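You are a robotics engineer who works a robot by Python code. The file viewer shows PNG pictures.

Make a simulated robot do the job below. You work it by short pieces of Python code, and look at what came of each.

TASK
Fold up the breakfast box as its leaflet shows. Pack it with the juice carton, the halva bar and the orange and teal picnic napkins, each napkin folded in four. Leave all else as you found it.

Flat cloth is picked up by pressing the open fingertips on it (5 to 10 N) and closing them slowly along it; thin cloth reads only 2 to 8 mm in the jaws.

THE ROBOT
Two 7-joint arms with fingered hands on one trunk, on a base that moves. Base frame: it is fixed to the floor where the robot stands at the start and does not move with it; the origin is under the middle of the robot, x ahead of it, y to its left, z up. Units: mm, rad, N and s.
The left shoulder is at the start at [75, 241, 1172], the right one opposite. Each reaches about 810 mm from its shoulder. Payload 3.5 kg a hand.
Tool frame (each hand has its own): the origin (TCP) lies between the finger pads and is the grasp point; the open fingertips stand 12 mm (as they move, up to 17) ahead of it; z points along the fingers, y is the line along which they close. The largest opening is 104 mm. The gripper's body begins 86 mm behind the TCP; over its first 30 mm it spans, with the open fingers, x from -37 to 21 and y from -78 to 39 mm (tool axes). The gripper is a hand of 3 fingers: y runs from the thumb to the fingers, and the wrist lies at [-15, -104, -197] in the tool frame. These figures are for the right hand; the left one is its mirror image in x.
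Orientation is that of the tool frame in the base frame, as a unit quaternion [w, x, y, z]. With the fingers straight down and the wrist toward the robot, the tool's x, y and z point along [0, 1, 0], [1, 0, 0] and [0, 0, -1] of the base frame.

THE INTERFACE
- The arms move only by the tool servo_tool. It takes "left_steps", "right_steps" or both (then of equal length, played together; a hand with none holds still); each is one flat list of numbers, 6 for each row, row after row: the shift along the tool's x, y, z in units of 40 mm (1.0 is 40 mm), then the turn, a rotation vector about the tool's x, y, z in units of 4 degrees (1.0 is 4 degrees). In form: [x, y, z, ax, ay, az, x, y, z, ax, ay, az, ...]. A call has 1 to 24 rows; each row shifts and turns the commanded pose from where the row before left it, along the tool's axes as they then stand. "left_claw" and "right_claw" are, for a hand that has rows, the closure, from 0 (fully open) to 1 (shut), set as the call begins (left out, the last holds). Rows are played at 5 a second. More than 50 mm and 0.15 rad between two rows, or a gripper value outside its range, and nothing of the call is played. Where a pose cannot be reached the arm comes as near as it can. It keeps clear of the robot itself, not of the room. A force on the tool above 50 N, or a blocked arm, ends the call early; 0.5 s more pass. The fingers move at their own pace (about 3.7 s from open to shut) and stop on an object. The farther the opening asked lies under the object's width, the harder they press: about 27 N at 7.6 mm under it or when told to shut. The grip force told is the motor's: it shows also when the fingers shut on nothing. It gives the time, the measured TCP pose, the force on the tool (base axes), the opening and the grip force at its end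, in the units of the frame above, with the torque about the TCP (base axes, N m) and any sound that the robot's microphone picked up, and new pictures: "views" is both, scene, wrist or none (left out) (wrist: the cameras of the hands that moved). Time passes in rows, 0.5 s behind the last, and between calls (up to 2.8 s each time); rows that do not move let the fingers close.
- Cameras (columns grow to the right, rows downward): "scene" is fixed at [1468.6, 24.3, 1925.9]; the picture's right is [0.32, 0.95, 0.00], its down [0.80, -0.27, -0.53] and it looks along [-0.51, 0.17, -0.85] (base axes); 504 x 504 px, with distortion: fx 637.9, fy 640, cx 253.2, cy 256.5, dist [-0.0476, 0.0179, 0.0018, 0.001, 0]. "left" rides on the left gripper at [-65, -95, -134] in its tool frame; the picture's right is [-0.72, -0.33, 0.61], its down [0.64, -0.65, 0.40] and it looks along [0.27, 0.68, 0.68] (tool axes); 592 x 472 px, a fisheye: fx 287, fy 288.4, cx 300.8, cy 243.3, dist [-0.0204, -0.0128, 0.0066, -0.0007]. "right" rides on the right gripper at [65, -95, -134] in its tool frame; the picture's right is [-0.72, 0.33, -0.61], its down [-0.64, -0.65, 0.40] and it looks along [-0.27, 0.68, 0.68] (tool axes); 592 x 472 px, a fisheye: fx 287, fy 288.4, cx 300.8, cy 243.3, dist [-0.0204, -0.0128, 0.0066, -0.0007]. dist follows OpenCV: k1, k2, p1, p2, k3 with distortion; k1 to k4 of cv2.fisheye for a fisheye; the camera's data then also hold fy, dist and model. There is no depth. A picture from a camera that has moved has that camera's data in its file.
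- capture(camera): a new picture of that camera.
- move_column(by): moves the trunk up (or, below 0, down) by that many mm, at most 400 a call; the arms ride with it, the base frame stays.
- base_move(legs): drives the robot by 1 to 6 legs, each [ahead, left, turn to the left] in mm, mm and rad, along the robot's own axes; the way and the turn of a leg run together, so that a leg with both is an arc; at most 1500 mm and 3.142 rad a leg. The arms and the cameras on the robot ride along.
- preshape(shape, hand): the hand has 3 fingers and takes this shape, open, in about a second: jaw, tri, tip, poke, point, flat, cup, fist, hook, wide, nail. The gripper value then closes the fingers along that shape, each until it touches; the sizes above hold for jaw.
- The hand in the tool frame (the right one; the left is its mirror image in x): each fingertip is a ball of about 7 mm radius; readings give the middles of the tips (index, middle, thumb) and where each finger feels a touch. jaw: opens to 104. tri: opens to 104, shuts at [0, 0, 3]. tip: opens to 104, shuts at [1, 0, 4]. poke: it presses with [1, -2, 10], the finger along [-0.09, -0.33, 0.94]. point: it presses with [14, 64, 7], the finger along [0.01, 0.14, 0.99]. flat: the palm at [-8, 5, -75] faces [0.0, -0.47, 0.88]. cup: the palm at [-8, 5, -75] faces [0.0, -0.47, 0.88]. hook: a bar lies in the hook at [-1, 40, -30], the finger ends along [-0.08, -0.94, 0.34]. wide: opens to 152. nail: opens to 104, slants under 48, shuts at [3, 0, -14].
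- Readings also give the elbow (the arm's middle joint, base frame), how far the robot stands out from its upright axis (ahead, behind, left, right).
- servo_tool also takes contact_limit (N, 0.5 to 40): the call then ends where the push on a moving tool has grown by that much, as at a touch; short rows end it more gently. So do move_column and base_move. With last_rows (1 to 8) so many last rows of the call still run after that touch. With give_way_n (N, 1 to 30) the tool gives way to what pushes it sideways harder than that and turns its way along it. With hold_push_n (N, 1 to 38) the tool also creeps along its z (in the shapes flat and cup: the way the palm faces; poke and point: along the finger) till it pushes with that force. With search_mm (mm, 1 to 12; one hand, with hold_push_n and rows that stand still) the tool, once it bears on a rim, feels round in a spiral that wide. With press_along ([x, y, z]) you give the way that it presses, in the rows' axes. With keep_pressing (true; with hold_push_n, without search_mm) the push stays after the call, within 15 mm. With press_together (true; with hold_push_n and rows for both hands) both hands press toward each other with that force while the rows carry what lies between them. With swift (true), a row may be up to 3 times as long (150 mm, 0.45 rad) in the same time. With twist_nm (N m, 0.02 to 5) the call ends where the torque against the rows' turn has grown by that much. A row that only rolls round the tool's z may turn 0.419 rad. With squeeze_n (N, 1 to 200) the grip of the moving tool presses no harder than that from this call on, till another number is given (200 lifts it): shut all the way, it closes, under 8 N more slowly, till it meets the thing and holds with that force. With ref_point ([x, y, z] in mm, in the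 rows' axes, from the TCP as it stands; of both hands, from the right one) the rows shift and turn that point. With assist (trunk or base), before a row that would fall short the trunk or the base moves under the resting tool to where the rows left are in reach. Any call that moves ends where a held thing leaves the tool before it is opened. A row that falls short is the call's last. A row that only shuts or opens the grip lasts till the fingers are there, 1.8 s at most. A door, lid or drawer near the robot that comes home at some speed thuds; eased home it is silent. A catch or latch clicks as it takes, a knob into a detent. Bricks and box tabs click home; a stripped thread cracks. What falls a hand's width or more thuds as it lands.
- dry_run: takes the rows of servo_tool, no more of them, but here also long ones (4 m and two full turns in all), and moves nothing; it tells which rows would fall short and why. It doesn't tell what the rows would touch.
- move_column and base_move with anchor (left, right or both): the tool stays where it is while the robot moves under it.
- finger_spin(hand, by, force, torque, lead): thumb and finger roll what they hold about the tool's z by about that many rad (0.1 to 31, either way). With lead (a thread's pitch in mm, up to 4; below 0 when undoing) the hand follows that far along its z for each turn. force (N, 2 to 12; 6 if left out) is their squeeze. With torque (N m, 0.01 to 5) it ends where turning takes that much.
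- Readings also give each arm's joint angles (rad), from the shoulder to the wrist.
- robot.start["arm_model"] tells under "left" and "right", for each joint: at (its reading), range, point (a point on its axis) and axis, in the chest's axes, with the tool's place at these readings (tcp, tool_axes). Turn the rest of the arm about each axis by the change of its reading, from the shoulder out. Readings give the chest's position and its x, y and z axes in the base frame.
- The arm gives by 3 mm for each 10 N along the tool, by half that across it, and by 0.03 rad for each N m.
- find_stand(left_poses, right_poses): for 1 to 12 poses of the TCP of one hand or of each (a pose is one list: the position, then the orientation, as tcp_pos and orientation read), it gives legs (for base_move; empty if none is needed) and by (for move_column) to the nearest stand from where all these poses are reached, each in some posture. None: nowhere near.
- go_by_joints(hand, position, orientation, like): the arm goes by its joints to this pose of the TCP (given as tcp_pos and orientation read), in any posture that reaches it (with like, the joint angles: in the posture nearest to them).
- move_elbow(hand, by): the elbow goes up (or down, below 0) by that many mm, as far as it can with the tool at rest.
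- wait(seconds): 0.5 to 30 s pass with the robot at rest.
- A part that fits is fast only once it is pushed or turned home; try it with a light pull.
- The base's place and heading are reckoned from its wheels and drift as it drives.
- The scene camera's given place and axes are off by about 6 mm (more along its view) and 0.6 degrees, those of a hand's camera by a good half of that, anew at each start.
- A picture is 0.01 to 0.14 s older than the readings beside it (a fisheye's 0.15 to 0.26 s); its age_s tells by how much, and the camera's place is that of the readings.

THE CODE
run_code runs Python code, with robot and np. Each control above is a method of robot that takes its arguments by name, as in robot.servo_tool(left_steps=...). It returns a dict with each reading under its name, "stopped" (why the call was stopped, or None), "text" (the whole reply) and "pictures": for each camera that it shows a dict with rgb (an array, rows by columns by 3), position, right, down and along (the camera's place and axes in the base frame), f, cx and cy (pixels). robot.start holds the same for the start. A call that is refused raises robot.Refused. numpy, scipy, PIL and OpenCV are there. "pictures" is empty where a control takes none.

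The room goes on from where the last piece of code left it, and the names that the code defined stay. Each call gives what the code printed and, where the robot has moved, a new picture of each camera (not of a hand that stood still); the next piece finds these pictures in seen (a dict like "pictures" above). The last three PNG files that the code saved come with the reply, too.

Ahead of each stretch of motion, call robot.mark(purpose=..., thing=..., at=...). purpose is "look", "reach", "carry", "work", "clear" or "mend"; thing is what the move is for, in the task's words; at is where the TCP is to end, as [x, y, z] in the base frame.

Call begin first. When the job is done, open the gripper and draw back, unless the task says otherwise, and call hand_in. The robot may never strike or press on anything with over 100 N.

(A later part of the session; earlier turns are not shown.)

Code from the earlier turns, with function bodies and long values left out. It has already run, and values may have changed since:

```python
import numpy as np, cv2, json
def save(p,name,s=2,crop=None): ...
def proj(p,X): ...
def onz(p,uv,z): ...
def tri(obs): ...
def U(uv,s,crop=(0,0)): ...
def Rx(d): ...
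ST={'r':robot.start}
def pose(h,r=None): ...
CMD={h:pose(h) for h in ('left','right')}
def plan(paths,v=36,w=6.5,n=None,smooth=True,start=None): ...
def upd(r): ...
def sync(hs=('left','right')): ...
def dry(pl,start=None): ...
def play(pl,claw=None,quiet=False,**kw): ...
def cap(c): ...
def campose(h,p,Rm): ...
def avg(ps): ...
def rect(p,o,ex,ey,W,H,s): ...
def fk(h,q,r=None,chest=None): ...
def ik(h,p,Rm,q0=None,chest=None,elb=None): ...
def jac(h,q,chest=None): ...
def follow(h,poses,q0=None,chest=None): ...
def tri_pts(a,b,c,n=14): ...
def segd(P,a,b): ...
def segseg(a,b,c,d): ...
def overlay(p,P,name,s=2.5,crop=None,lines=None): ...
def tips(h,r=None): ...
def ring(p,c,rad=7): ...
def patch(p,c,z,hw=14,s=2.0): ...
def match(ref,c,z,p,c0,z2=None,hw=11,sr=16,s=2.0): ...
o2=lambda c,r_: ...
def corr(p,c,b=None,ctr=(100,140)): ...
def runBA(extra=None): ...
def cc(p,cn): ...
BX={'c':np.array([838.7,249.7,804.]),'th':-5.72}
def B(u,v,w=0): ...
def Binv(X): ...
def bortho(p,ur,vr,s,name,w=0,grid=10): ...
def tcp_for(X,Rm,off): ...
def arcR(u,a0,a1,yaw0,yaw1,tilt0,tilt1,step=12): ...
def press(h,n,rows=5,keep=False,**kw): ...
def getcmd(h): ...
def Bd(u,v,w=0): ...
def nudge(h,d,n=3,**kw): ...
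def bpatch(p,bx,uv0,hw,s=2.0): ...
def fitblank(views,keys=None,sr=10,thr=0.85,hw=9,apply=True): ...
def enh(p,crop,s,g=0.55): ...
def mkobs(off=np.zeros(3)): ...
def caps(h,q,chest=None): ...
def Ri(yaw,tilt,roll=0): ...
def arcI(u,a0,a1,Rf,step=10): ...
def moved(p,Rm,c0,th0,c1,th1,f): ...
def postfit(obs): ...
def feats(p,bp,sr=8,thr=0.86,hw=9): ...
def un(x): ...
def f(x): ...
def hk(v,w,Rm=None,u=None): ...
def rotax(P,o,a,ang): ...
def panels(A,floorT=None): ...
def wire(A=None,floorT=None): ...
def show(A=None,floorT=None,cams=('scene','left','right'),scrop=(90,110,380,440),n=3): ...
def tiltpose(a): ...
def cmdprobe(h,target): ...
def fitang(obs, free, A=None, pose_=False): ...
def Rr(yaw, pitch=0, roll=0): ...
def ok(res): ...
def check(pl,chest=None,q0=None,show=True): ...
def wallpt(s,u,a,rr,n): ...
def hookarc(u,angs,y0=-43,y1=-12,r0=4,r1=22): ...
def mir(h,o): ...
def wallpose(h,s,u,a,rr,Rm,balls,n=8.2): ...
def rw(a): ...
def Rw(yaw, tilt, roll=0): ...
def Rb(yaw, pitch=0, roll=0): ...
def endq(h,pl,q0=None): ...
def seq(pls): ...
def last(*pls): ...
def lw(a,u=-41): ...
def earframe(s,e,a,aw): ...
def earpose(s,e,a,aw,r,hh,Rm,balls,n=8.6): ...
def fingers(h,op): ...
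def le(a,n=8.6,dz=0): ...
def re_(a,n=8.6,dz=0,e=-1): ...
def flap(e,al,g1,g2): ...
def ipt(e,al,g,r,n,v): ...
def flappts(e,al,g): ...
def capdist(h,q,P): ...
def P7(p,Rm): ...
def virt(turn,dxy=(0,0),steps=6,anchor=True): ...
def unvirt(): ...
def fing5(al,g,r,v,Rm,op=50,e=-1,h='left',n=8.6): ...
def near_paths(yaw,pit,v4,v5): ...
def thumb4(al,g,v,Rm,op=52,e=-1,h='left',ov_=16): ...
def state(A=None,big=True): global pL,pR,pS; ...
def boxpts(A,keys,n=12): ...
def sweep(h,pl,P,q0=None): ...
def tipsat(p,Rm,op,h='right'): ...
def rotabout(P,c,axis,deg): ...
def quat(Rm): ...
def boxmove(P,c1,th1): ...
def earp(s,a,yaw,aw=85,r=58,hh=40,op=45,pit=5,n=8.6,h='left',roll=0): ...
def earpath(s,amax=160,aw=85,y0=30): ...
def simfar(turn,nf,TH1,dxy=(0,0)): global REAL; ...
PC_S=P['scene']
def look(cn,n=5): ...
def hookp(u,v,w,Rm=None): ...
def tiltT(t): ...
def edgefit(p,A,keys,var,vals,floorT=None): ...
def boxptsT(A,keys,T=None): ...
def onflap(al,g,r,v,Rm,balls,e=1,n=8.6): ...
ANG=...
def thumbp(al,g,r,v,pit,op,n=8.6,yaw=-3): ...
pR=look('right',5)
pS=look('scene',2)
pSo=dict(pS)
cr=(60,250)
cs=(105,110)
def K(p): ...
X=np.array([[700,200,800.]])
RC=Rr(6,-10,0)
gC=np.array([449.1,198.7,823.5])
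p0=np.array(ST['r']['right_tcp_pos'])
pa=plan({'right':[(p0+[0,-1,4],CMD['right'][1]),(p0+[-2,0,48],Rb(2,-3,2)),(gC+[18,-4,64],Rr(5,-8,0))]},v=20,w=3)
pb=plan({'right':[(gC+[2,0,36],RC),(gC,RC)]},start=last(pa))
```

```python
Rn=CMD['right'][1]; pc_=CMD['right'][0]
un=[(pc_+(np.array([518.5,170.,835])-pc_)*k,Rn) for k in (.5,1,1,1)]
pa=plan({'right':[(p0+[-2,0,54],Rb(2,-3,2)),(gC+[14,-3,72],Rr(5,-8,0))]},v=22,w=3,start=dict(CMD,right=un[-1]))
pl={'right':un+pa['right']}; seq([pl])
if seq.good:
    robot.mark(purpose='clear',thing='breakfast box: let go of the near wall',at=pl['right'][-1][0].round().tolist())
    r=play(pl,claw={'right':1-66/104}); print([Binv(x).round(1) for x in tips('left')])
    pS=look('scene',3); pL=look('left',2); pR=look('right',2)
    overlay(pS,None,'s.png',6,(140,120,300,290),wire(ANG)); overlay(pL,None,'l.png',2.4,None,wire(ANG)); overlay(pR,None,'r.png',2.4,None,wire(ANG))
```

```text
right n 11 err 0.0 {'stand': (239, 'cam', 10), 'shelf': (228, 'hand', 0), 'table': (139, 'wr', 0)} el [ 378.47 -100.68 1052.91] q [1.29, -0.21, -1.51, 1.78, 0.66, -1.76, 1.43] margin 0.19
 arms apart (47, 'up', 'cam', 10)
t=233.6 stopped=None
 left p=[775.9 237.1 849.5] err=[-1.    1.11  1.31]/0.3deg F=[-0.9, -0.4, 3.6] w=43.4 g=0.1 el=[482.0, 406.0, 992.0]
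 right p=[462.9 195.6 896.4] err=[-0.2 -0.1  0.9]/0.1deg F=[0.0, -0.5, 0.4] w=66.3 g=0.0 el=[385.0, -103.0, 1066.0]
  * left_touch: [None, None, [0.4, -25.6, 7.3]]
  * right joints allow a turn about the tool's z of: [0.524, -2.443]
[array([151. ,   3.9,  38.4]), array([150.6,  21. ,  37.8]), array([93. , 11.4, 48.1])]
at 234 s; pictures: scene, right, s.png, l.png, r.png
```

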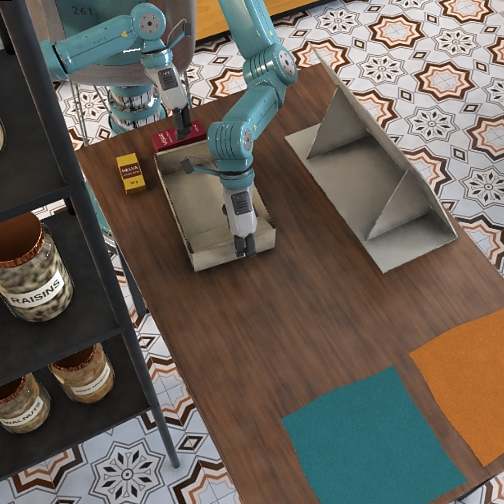

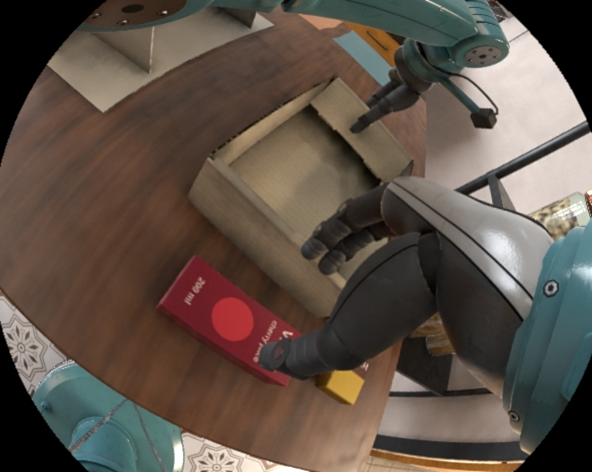

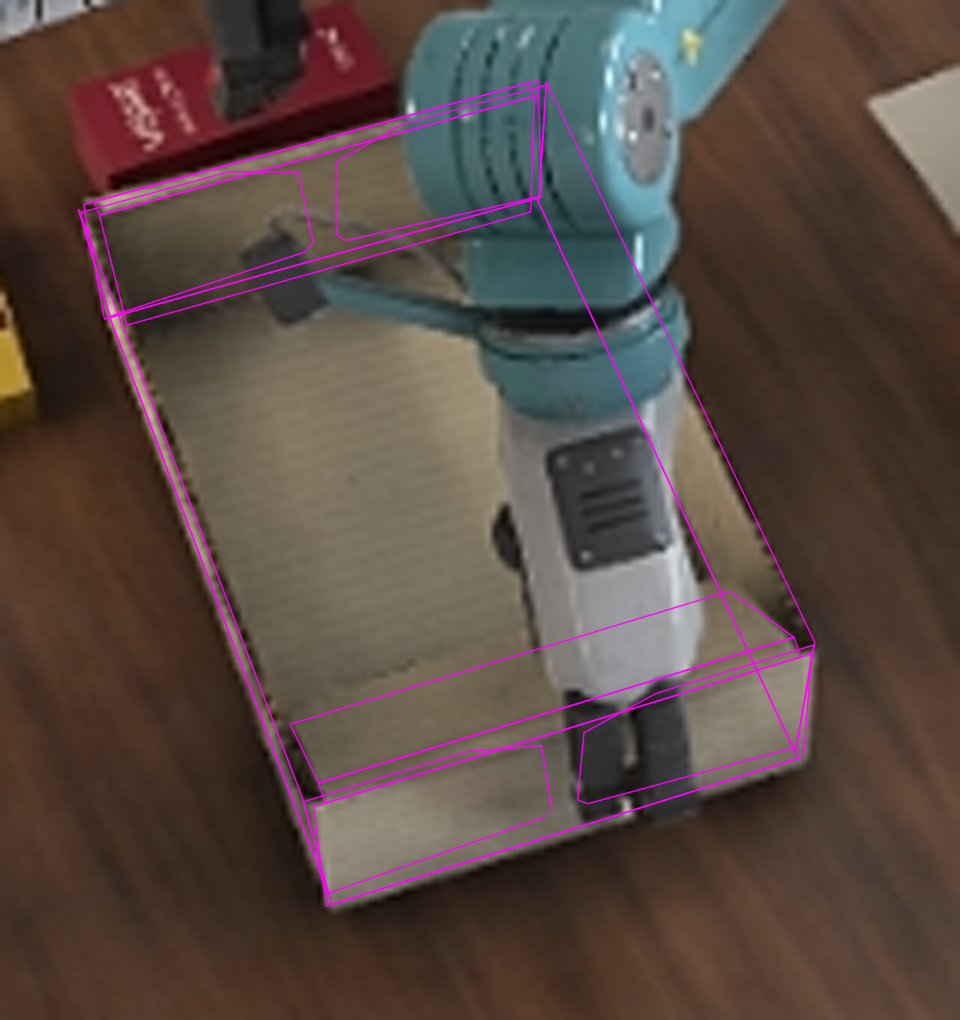

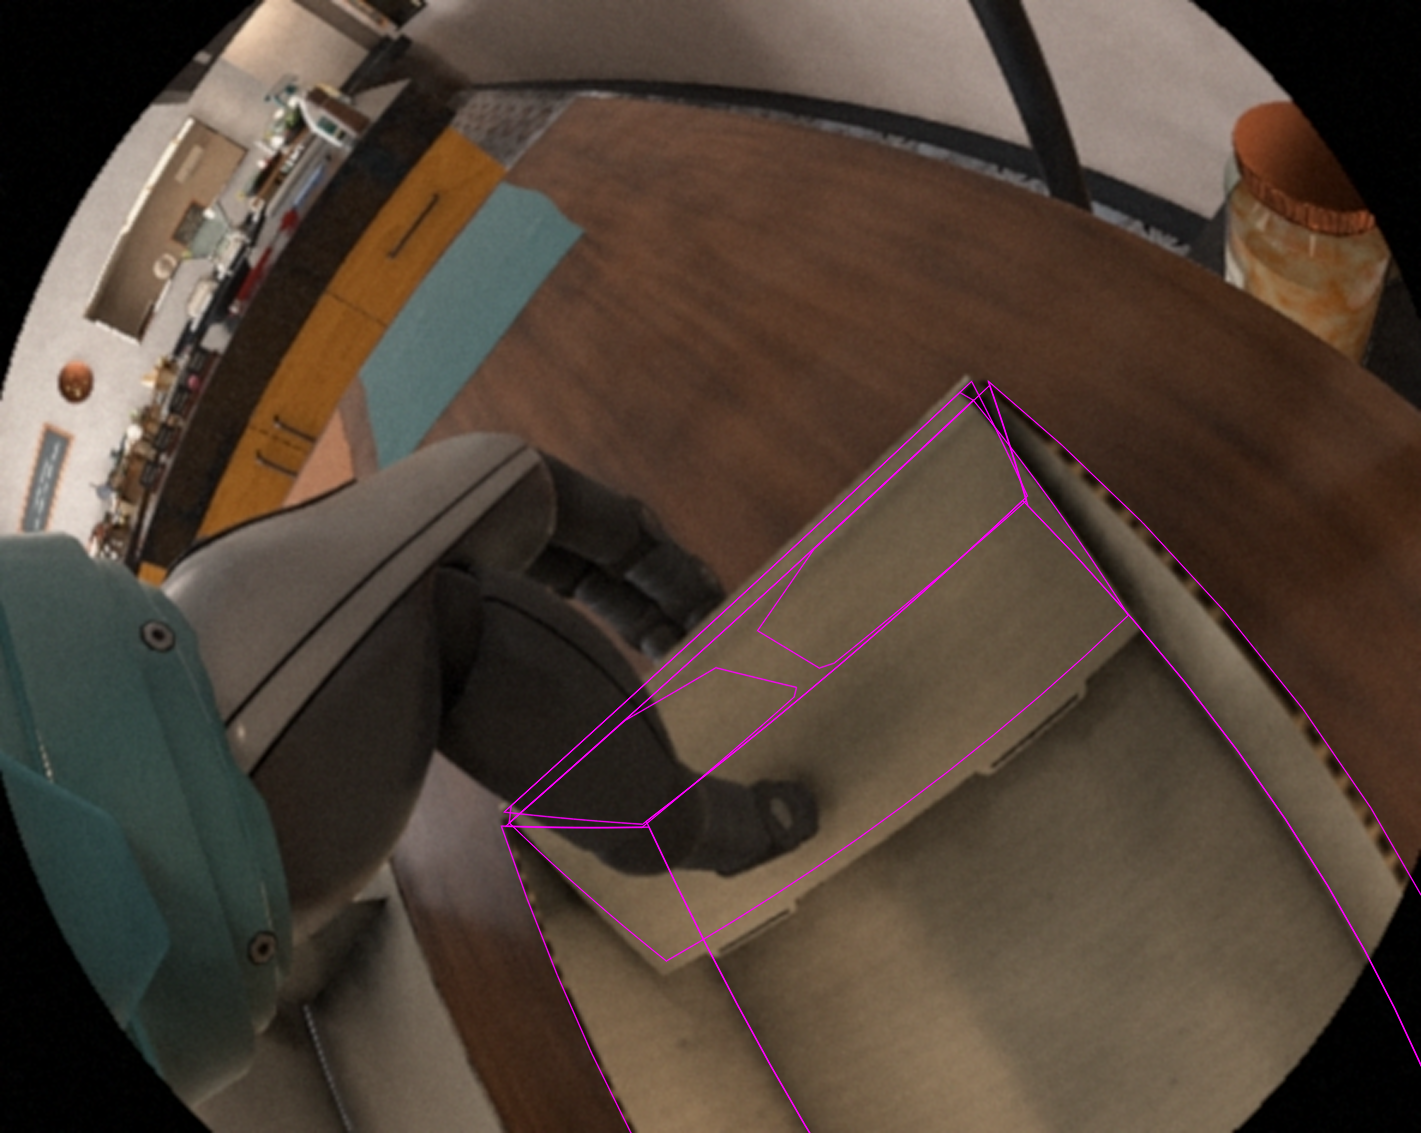

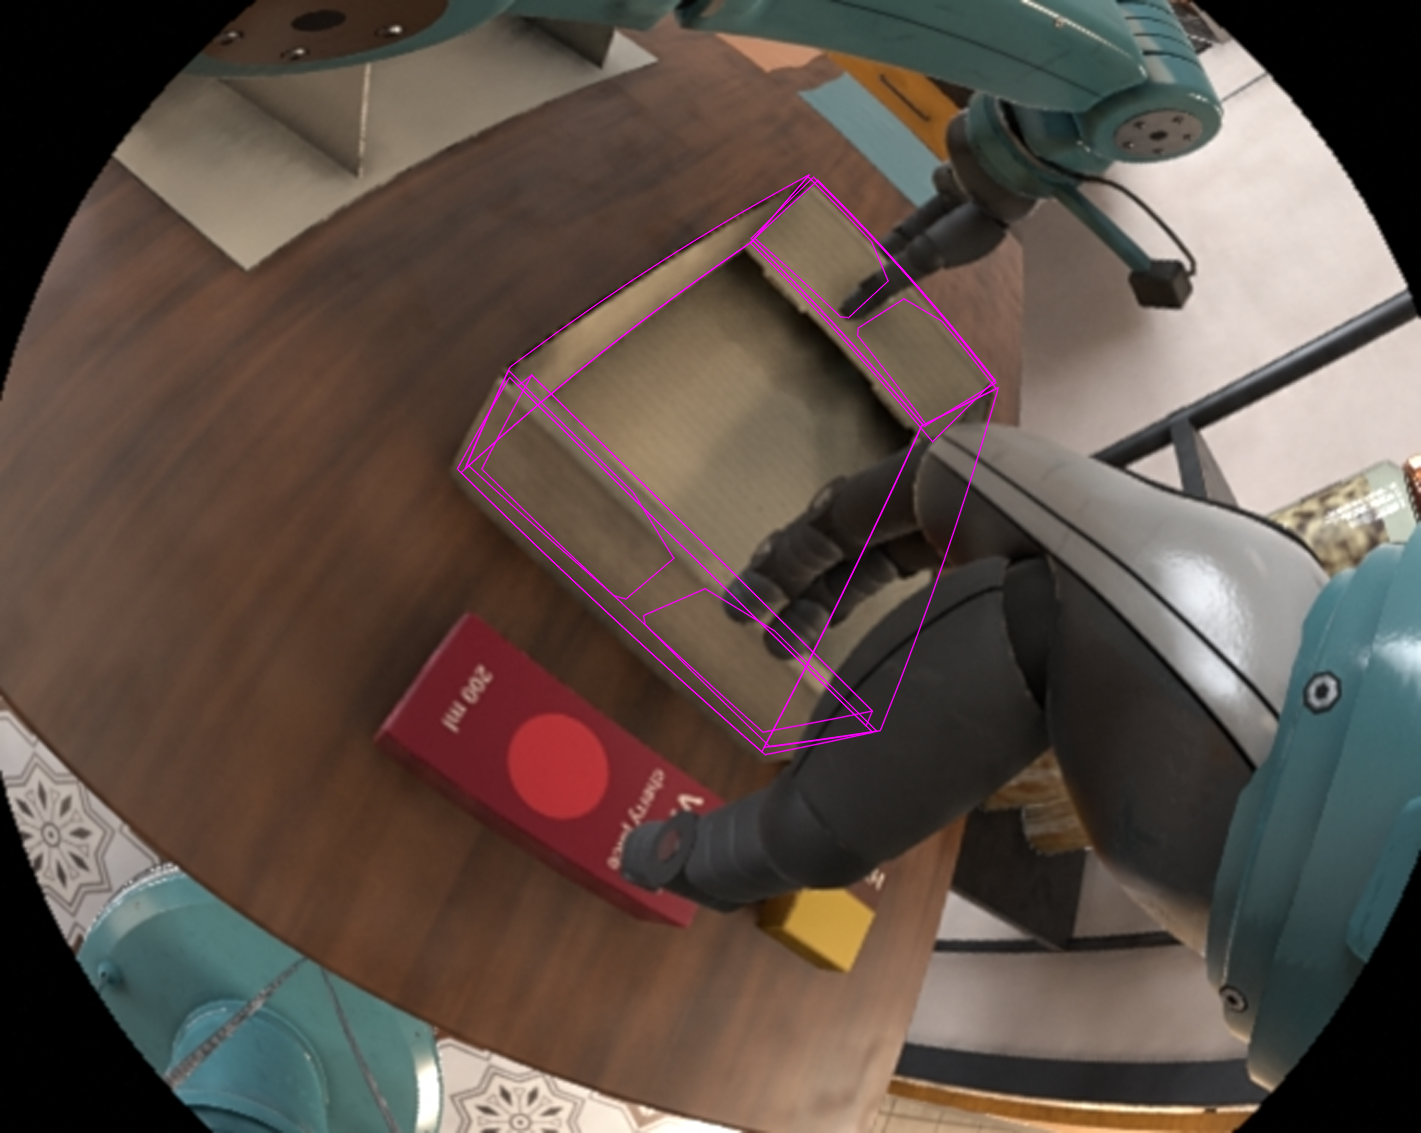

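```python
BX['c']=B(0.8,0,0)
def pinchpose(op,r_=44,v=10):
    # fingers on the end wall, thumb on the flap at r_
    best=None
    pit=np.interp(op,[18,44],[1,-9]); Rm=Rb(0,pit,0)
    for g in np.arange(110,166,.5):
        p,_=thumbp(90,g,r_,v,pit,op,7.5,yaw=0); f=Binv(p+Rm@np.array([2.5,7.5+op/2,4]))
        e=abs(f[0]-146.8)
        if best is None or e<best[0]: best=(e,g,p)
    return (best[2],Rm),best[1]
for o in (38,32,26,20): P_,g=pinchpose(o); print(o,g,tipsat(*P_,o,'left'))
robot.mark(purpose='work',thing='breakfast box: press the far inner wall out against the ears',at=pinchpose(20)[0][0].round().tolist())
def opnow(h):
    f=np.array(ST['r'][h+'_fingertips']); return (f[0,1]+f[1,1])/2-f[2,1]-15.5
for i in range(4):
    o=max(opnow('left')-8,19); P_,g=pinchpose(o)
    r=play(plan({'left':[P_]},n=5),claw={'left':1.0},quiet=True)
    print(round(r['time_s'],1),'aim',round(o,1),g,'op',round(opnow('left'),1),r['left_width'],r['left_grasp_force'],r['left_wrist_force'],[Binv(x).round(1) for x in tips('left')],r.get('heard'))
    if r['stopped'] or o<=19 or r['left_wrist_force'][2]>12: break
pS=look('scene',1); pL=look('left',1); pR=look('right',1)
ANG.update(EF=89,sF=80,iF=82)
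overlay(pS,None,'s.png',6,(140,120,300,290),wire(ANG)); overlay(pL,None,'l.png',2.4,None,wire(ANG)); save(pR,'r.png',6,crop=(270,50,450,220))
```

```text
38 131.5 [array([146.8,   4. ,  35.7]), array([146.8,  21. ,  35.7]), array([93.8, 10. , 42.9])]
32 144.0 [array([146.8,   4. ,  29.9]), array([146.8,  21. ,  29.9]), array([99.5, 10. , 34.6])]
26 154.0 [array([146.7,   4. ,  26.4]), array([146.7,  21. ,  26.4]), array([105.3,  10. ,  28.9])]
20 163.0 [array([146.6,   4. ,  23.9]), array([146.6,  21. ,  23.9]), array([111.1,  10. ,  24.8])]
234.8 aim 35.1 138.0 op 33.8 33.8 6.1 [3.2, 0.3, 6.4] [array([144.8,   5.3,  35.5]), array([145.8,  21.6,  35.9]), array([96.2, 11.2, 40.6])] None
236.4 aim 25.8 154.5 op 15.0 19.5 18.4 [1.6, 0.3, 7.5] [array([140.4,   6.4,  31.6]), array([141.2,  21. ,  31.1]), array([110.3,  11.2,  33.7])] None
237.9 aim 19 164.5 op 13.6 17.7 26.8 [-1.0, -1.1, 14.0] [array([142. ,   6.5,  31.4]), array([143.4,  20.7,  31.4]), array([113.6,  11.1,  33.2])] None
at 238 s; pictures: scene, left, s.png, l.png, r.png
```

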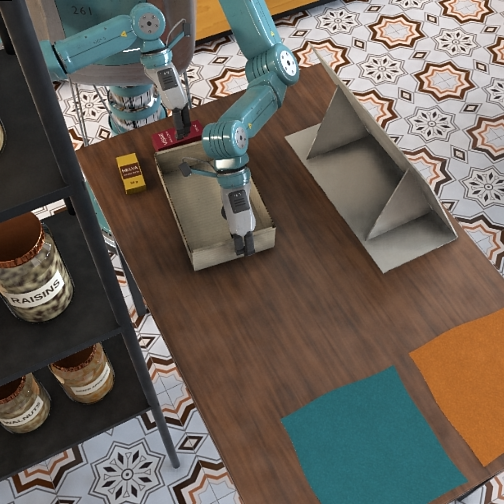

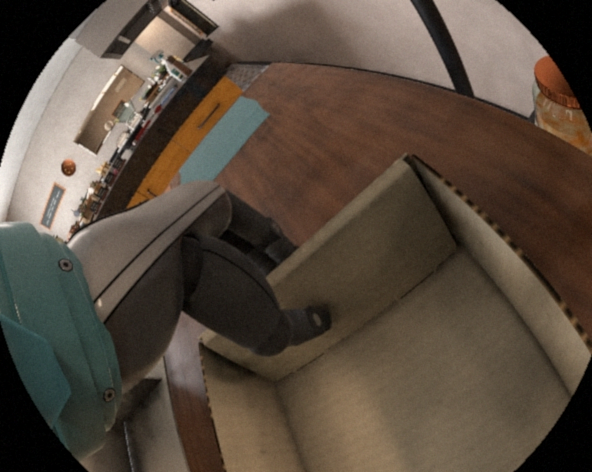

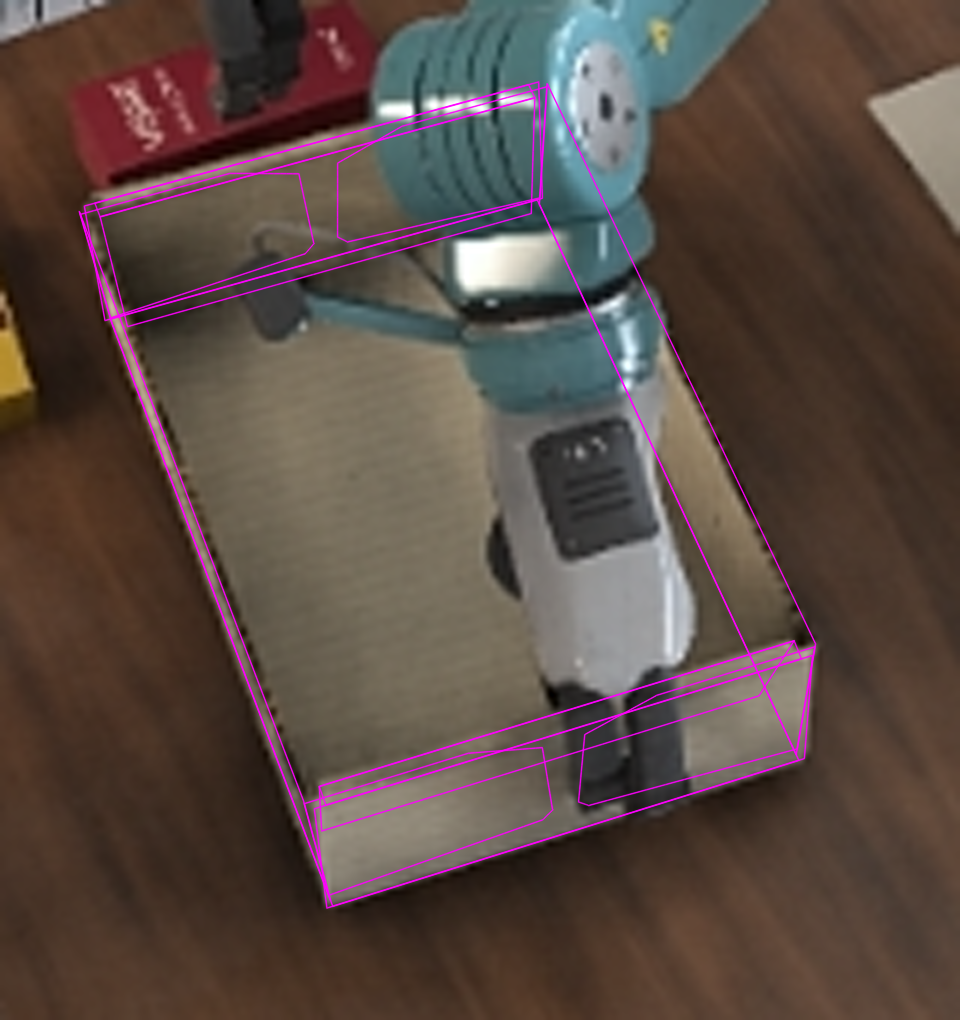

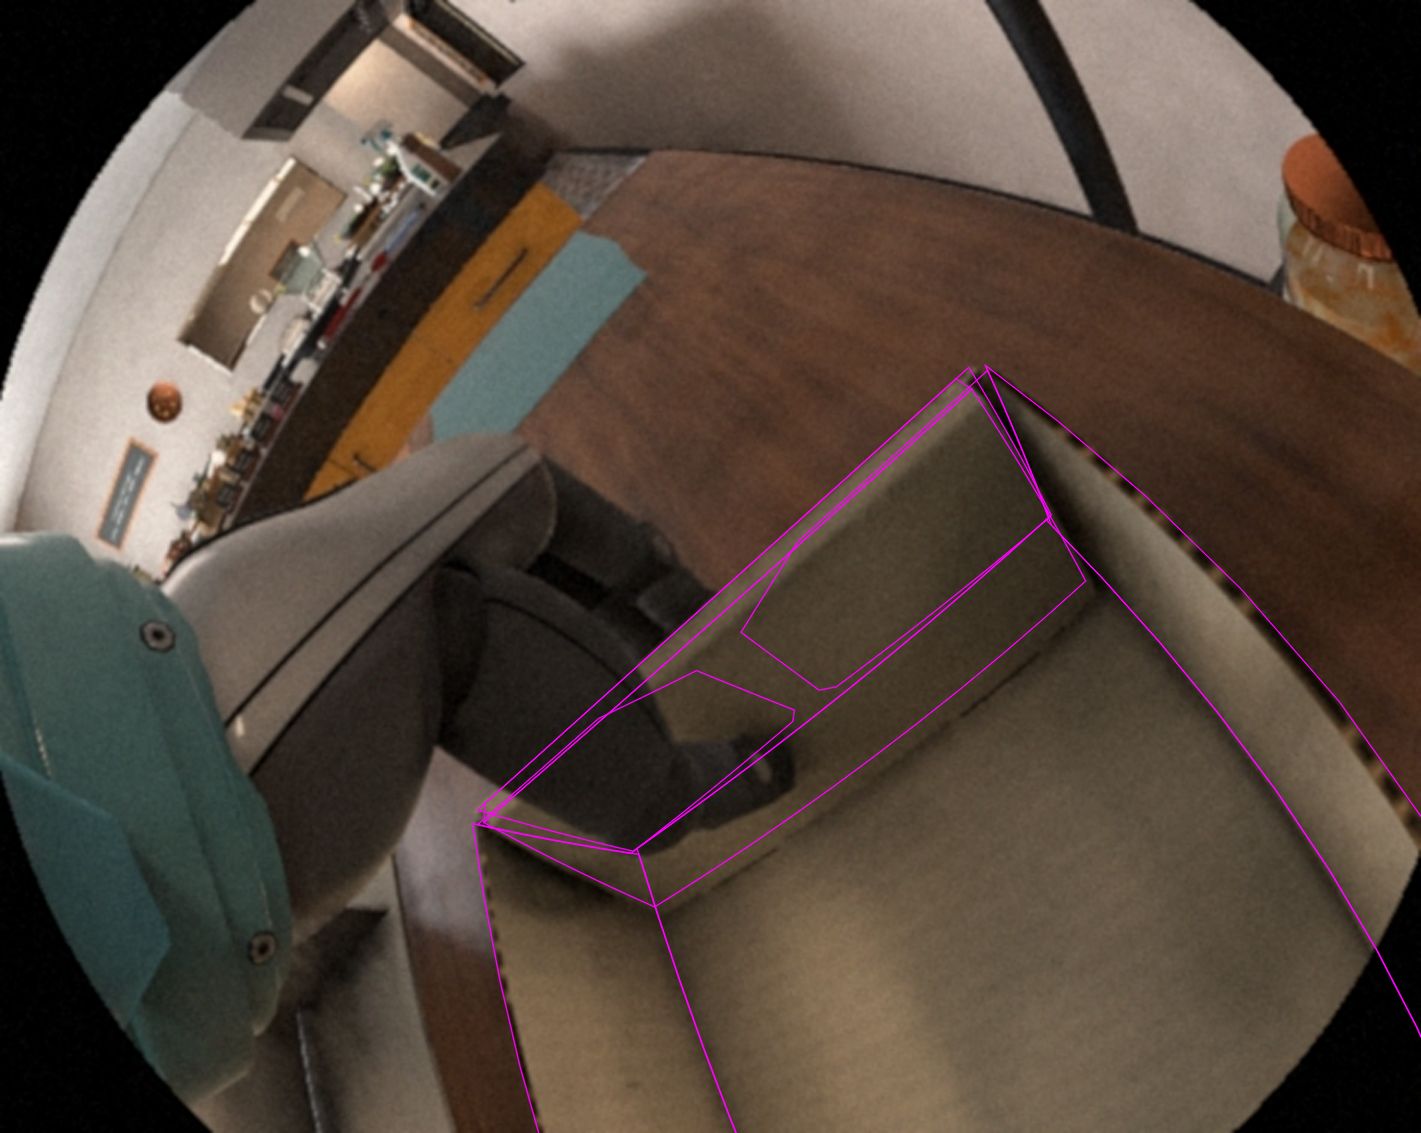

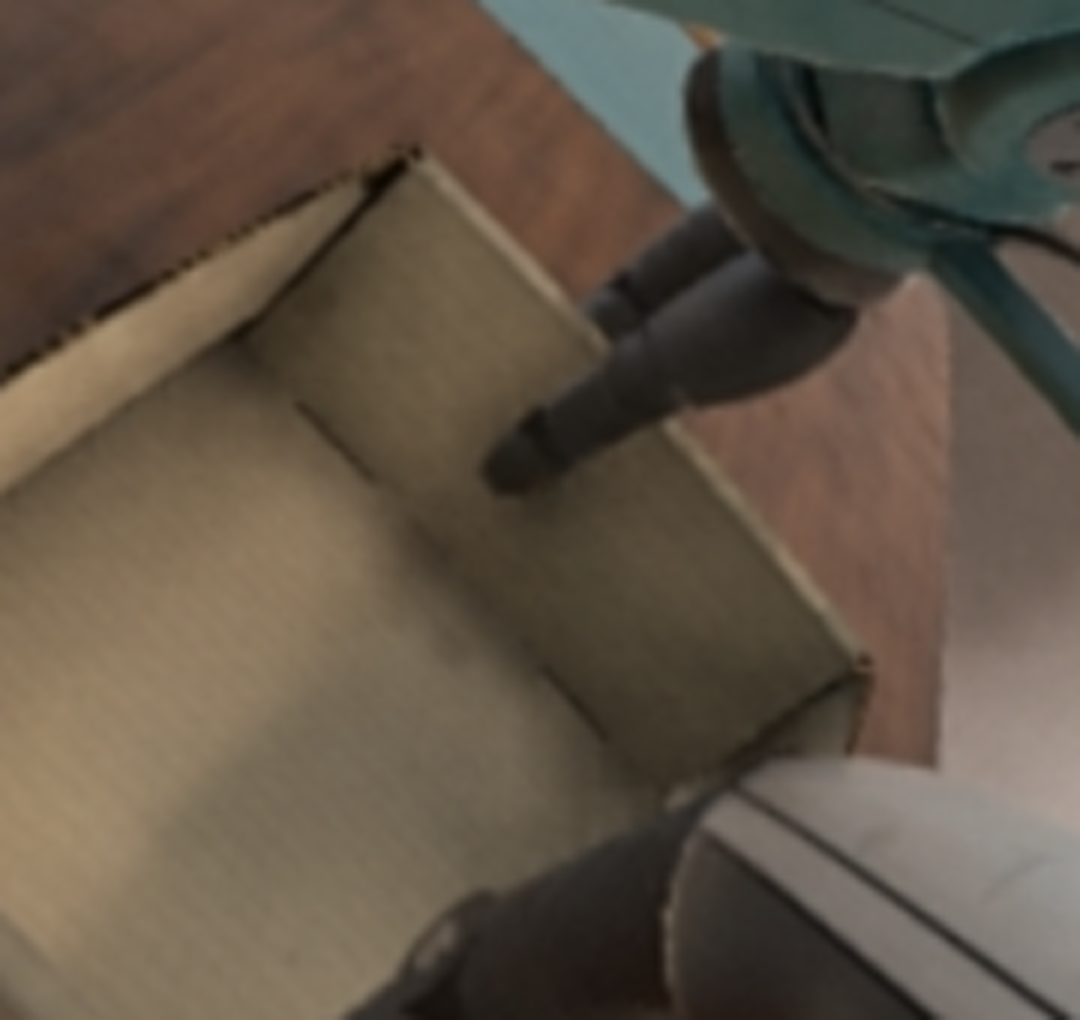

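```python
pa_,Ra=pose('left'); print(CMD['left'][0],pa_)
axv=-(B(0,1,0)-B(0,0,0))
pn=np.array([CMD['left'][0][0],CMD['left'][0][1],pa_[2]+2.5])
P1=rotabout((pn,CMD['left'][1]),pn+Bd(10,0,-10),axv,-7); print(P1[0])
pl=plan({'left':[P1]},n=5); pl['left']+=[pl['left'][-1]]*7; seq([pl])
robot.mark(purpose='work',thing='breakfast box: press the far inner wall out against the ears',at=P1[0].round().tolist())
r=play(pl); print(opnow('left'),r['left_fingertips'],[Binv(x).round(1) for x in tips('left')])
```

```text
[783.27 236.76 830.14] [783.1 236.7 837.6]
[784.56 236.81 841.24]
left n 12 err 0.0 {'stand': (48, 'up', 3), 'shelf': (196, 'cam', 1), 'table': (118, 'up', 0)} el [477.86 404.52 987.93] q [0.9, 0.46, -0.52, 1.37, 0.37, -1.46, 0.68] margin 0.55
 arms apart (47, 'up', 'cam', 11)
t=241.0 stopped=None
 left p=[783.2 238.2 842.1] err=[-1.36  1.39  0.86]/0.3deg F=[0.7, 0.0, -0.2] w=16.4 g=26.8 el=[477.0, 407.0, 986.0]
 right p=[463.8 195.8 895.7] err=[0.7 0.1 0.2]/0.2deg F=[0.0, -0.4, 0.3] w=66.3 g=0.1 el=[385.0, -103.0, 1065.0]
  * left_mean force: [0.04, -0.35, 0.0]
  * left_touch: [[-4.2, 8.1, 2.7], [11.4, 7.2, 2.9], [1.1, -11.4, 2.9]]
  * right_mean force: [-0.07, -0.38, 0.29]
  * left joints allow a turn about the tool's z of: [1.396, -1.222]
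13.55 [[-4.2, 11.6, 3.7], [10.6, 11.9, 3.6], [1.2, -17.3, 2.5]] [array([140.8,   7.2,  34.4]), array([141.1,  22. ,  34.5]), array([112.2,  12.7,  38.7])]
at 241 s; pictures: scene, left
```

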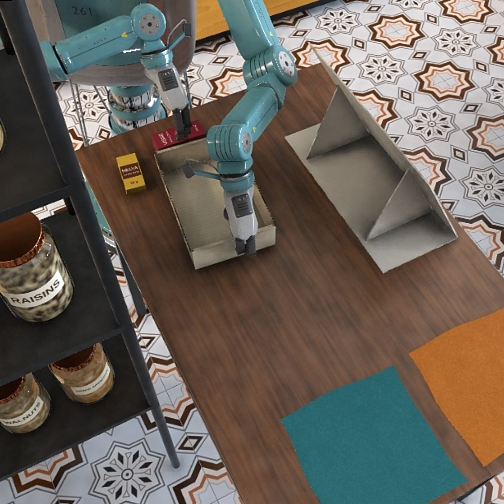

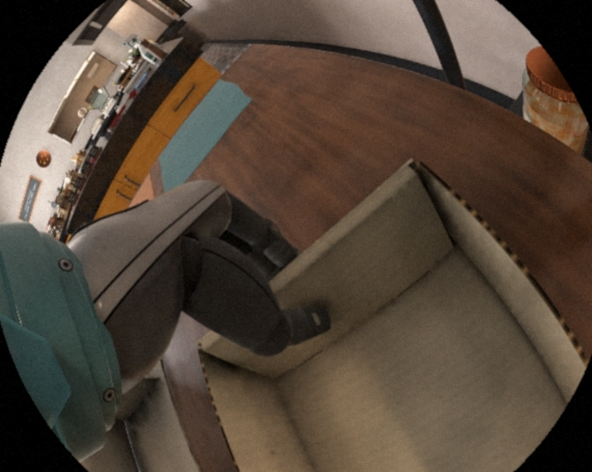

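```python
pS=look('scene',3); pL=look('left',2); pR=look('right',3); print(r['left_wrist_torque'])
overlay(pS,None,'s.png',6,(140,120,300,290),wire(ANG)); overlay(pL,None,'l.png',4,(180,140,480,420),wire(ANG)); overlay(pR,None,'r.png',4.5,(170,50,450,330),wire(ANG))
```

```text
[0.0, 0.01, 0.0]
at 241 s; pictures: s.png, l.png, r.png
```

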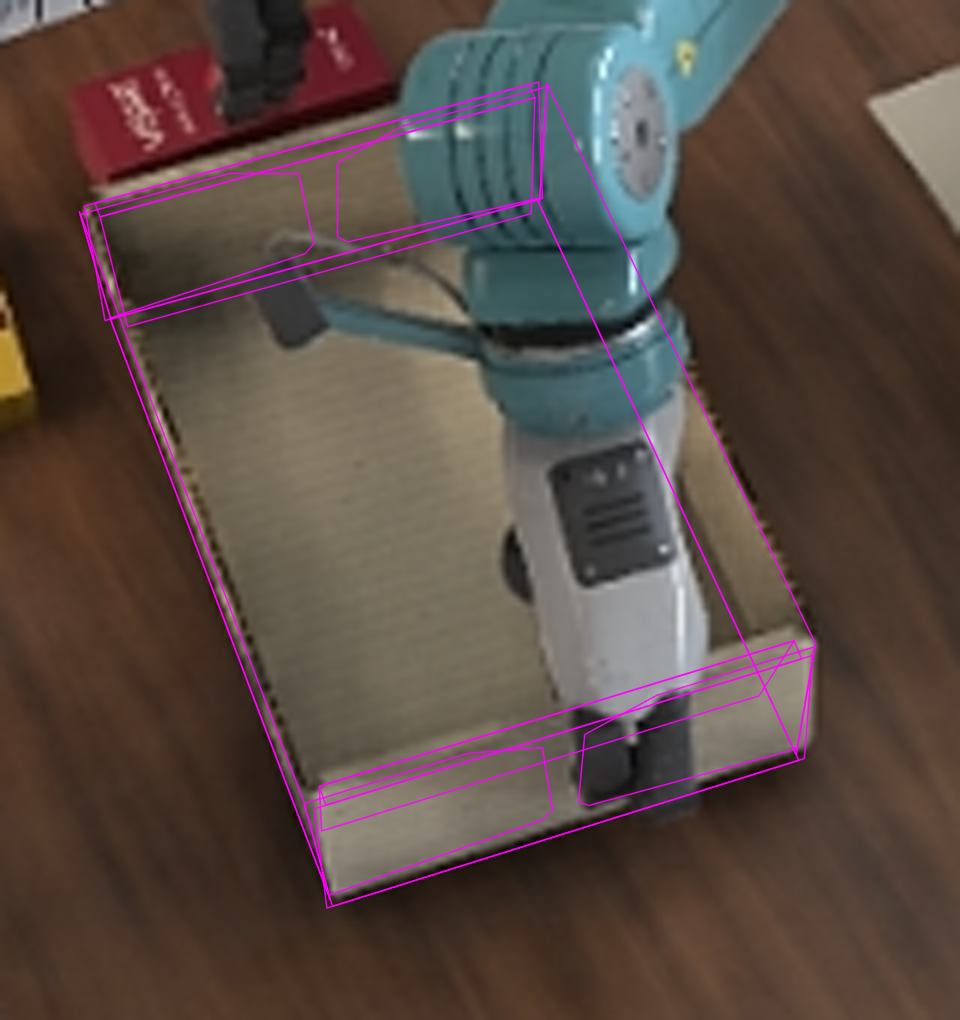

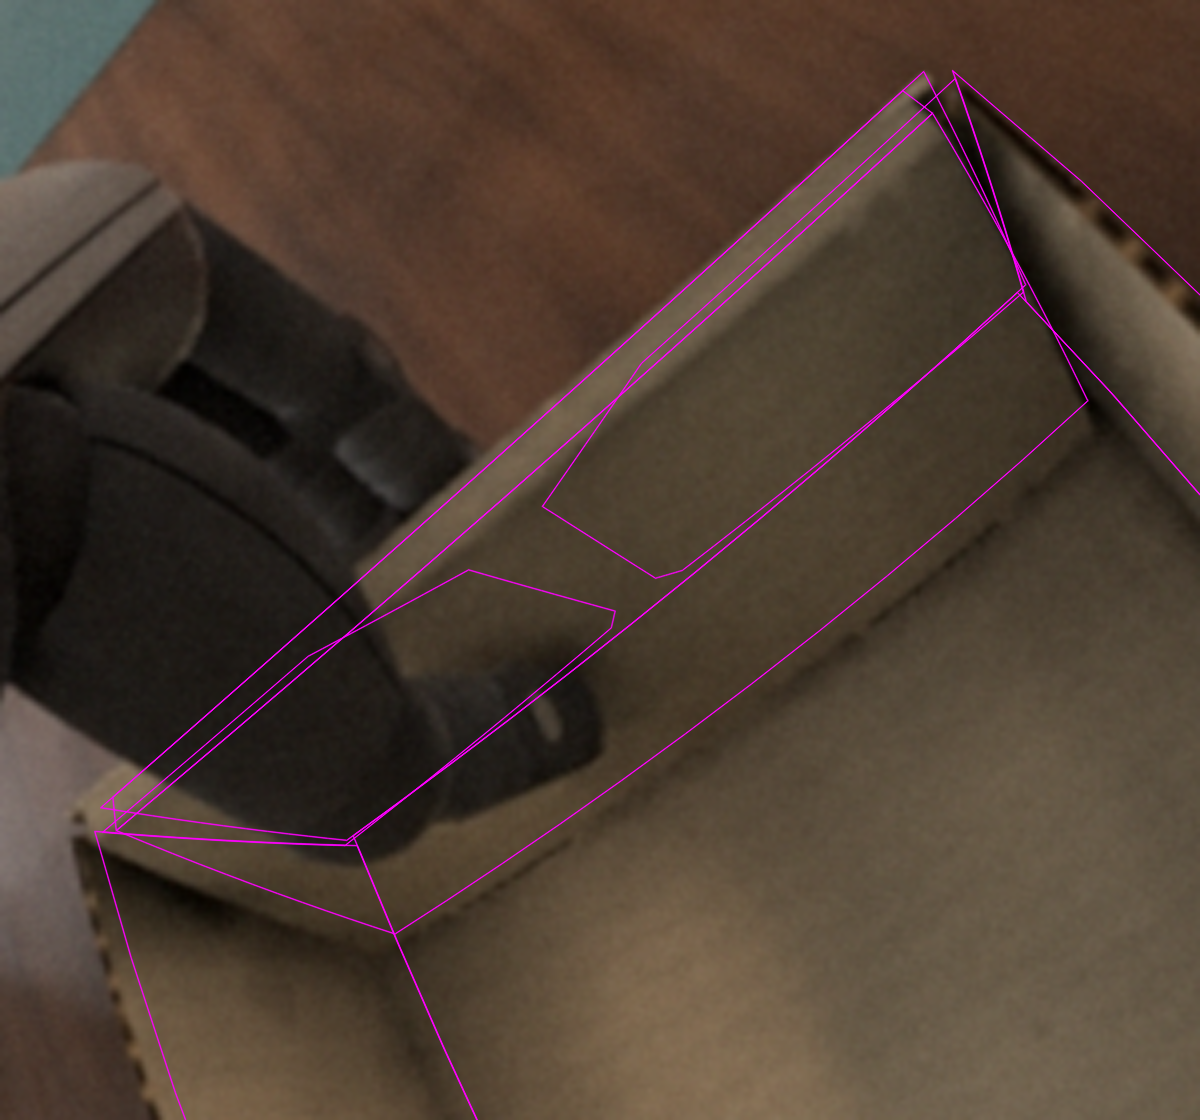

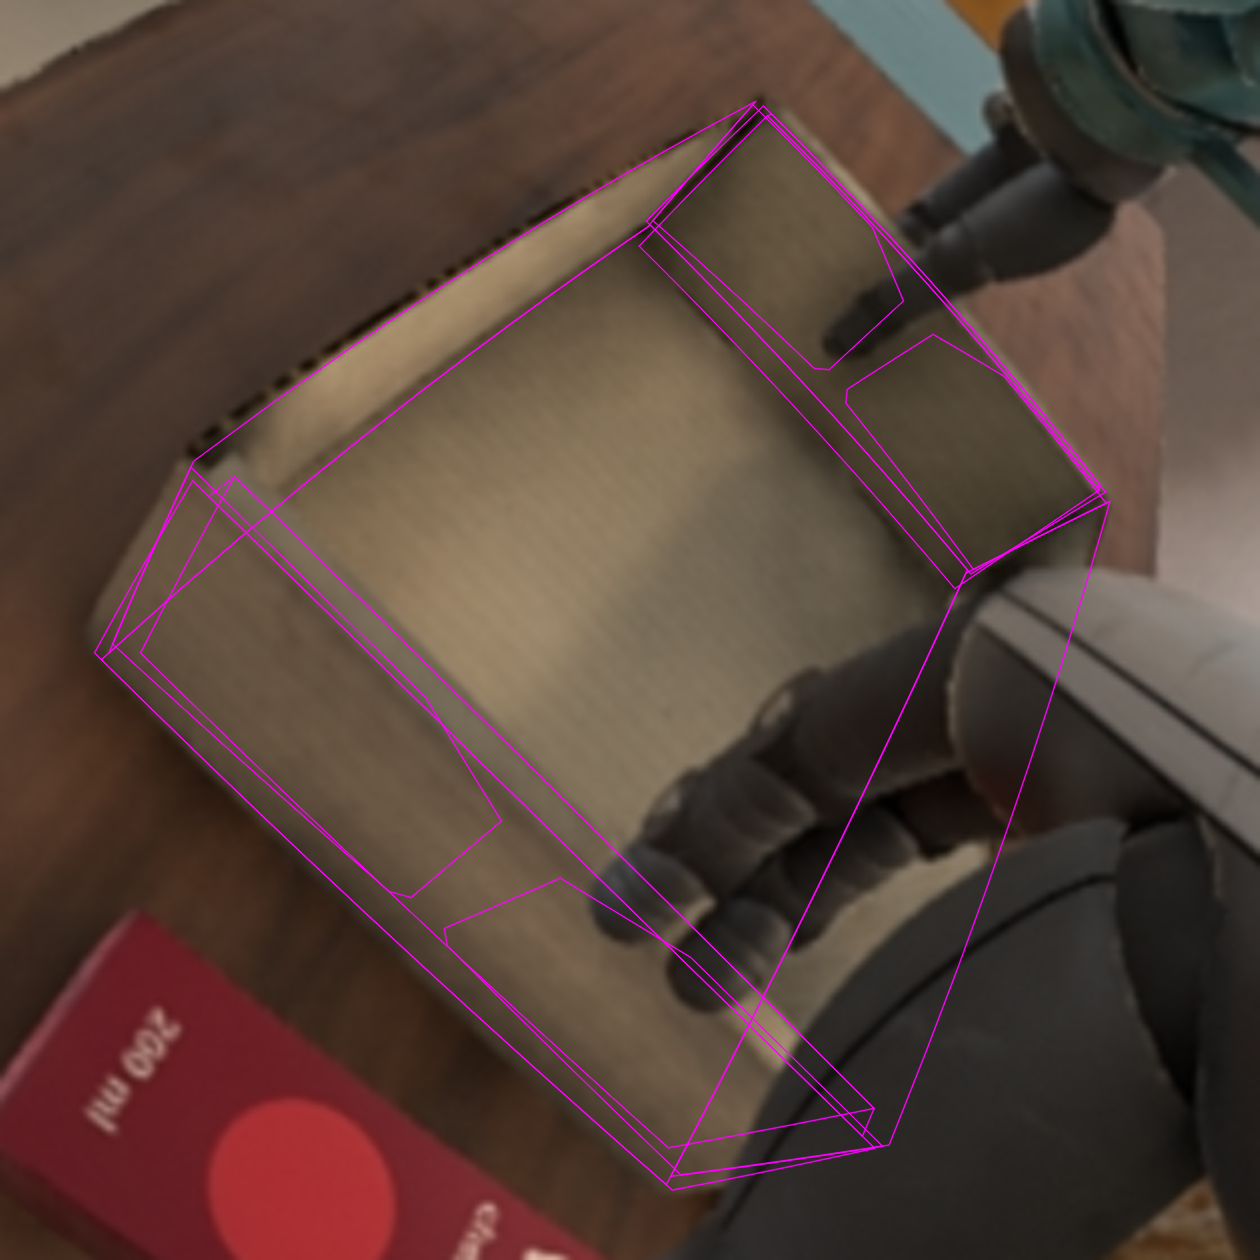

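```python
pn=CMD['left'][0]+[0,0,-2]
P1=rotabout((pn,CMD['left'][1]),pn+Bd(3,0,-3),axv,-9); print(P1[0])
pl=plan({'left':[P1]},n=4); pl['left']+=[pl['left'][-1]]*8; seq([pl])
robot.mark(purpose='work',thing='breakfast box: press the far inner wall out against the ears',at=P1[0].round().tolist())
r=play(pl); print(opnow('left'),r['left_fingertips'],r['left_wrist_torque'],[Binv(x).round(1) for x in tips('left')])
pS=look('scene',1); pL=look('left',1); pR=look('right',1)
overlay(pS,None,'s.png',6,(140,120,300,290),wire(ANG)); overlay(pL,None,'l.png',4,(180,140,480,420),wire(ANG)); overlay(pR,None,'r.png',4.5,(170,50,450,330),wire(ANG))
```

```text
[785.06 236.83 839.68]
left n 12 err 0.0 {'stand': (49, 'up', 0), 'shelf': (198, 'cam', 0), 'table': (134, 'up', 0)} el [ 496.45  385.1  1006.46] q [1.01, 0.41, -0.51, 1.18, 0.45, -1.52, 0.59] margin 0.48
 arms apart (38, 'up', 'cam', 3)
t=243.6 stopped=None
 left p=[783.8 237.6 840. ] err=[-1.26  0.77  0.32]/0.5deg F=[0.9, 0.2, -0.3] w=16.1 g=26.5 el=[495.0, 386.0, 1005.0]
 right p=[463.6 195.8 895.7] err=[0.5 0.1 0.2]/0.1deg F=[-1.2, -0.4, 1.0] w=66.7 g=0.1 el=[385.0, -102.0, 1065.0]
  * left_mean force: [0.73, 0.3, -0.2]
  * left_touch: [[-5.6, 6.7, 2.7], [11.1, 7.3, 2.4], [1.2, -11.9, 2.8]]
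  * right_mean force: [-0.82, -0.48, 0.79]
  * right_touch: [None, [-12.3, 48.5, 5.8], None]
  * left joints allow a turn about the tool's z of: [1.222, -1.047]
13.45 [[-4.7, 11.1, 1.8], [11.0, 12.2, 1.8], [1.2, -17.3, 2.5]] [-0.02, -0.19, 0.04] [array([140.5,   6.1,  32.6]), array([141.5,  21.9,  32.4]), array([112.9,  12. ,  39.3])]
at 244 s; pictures: scene, left, s.png, l.png, r.png
```

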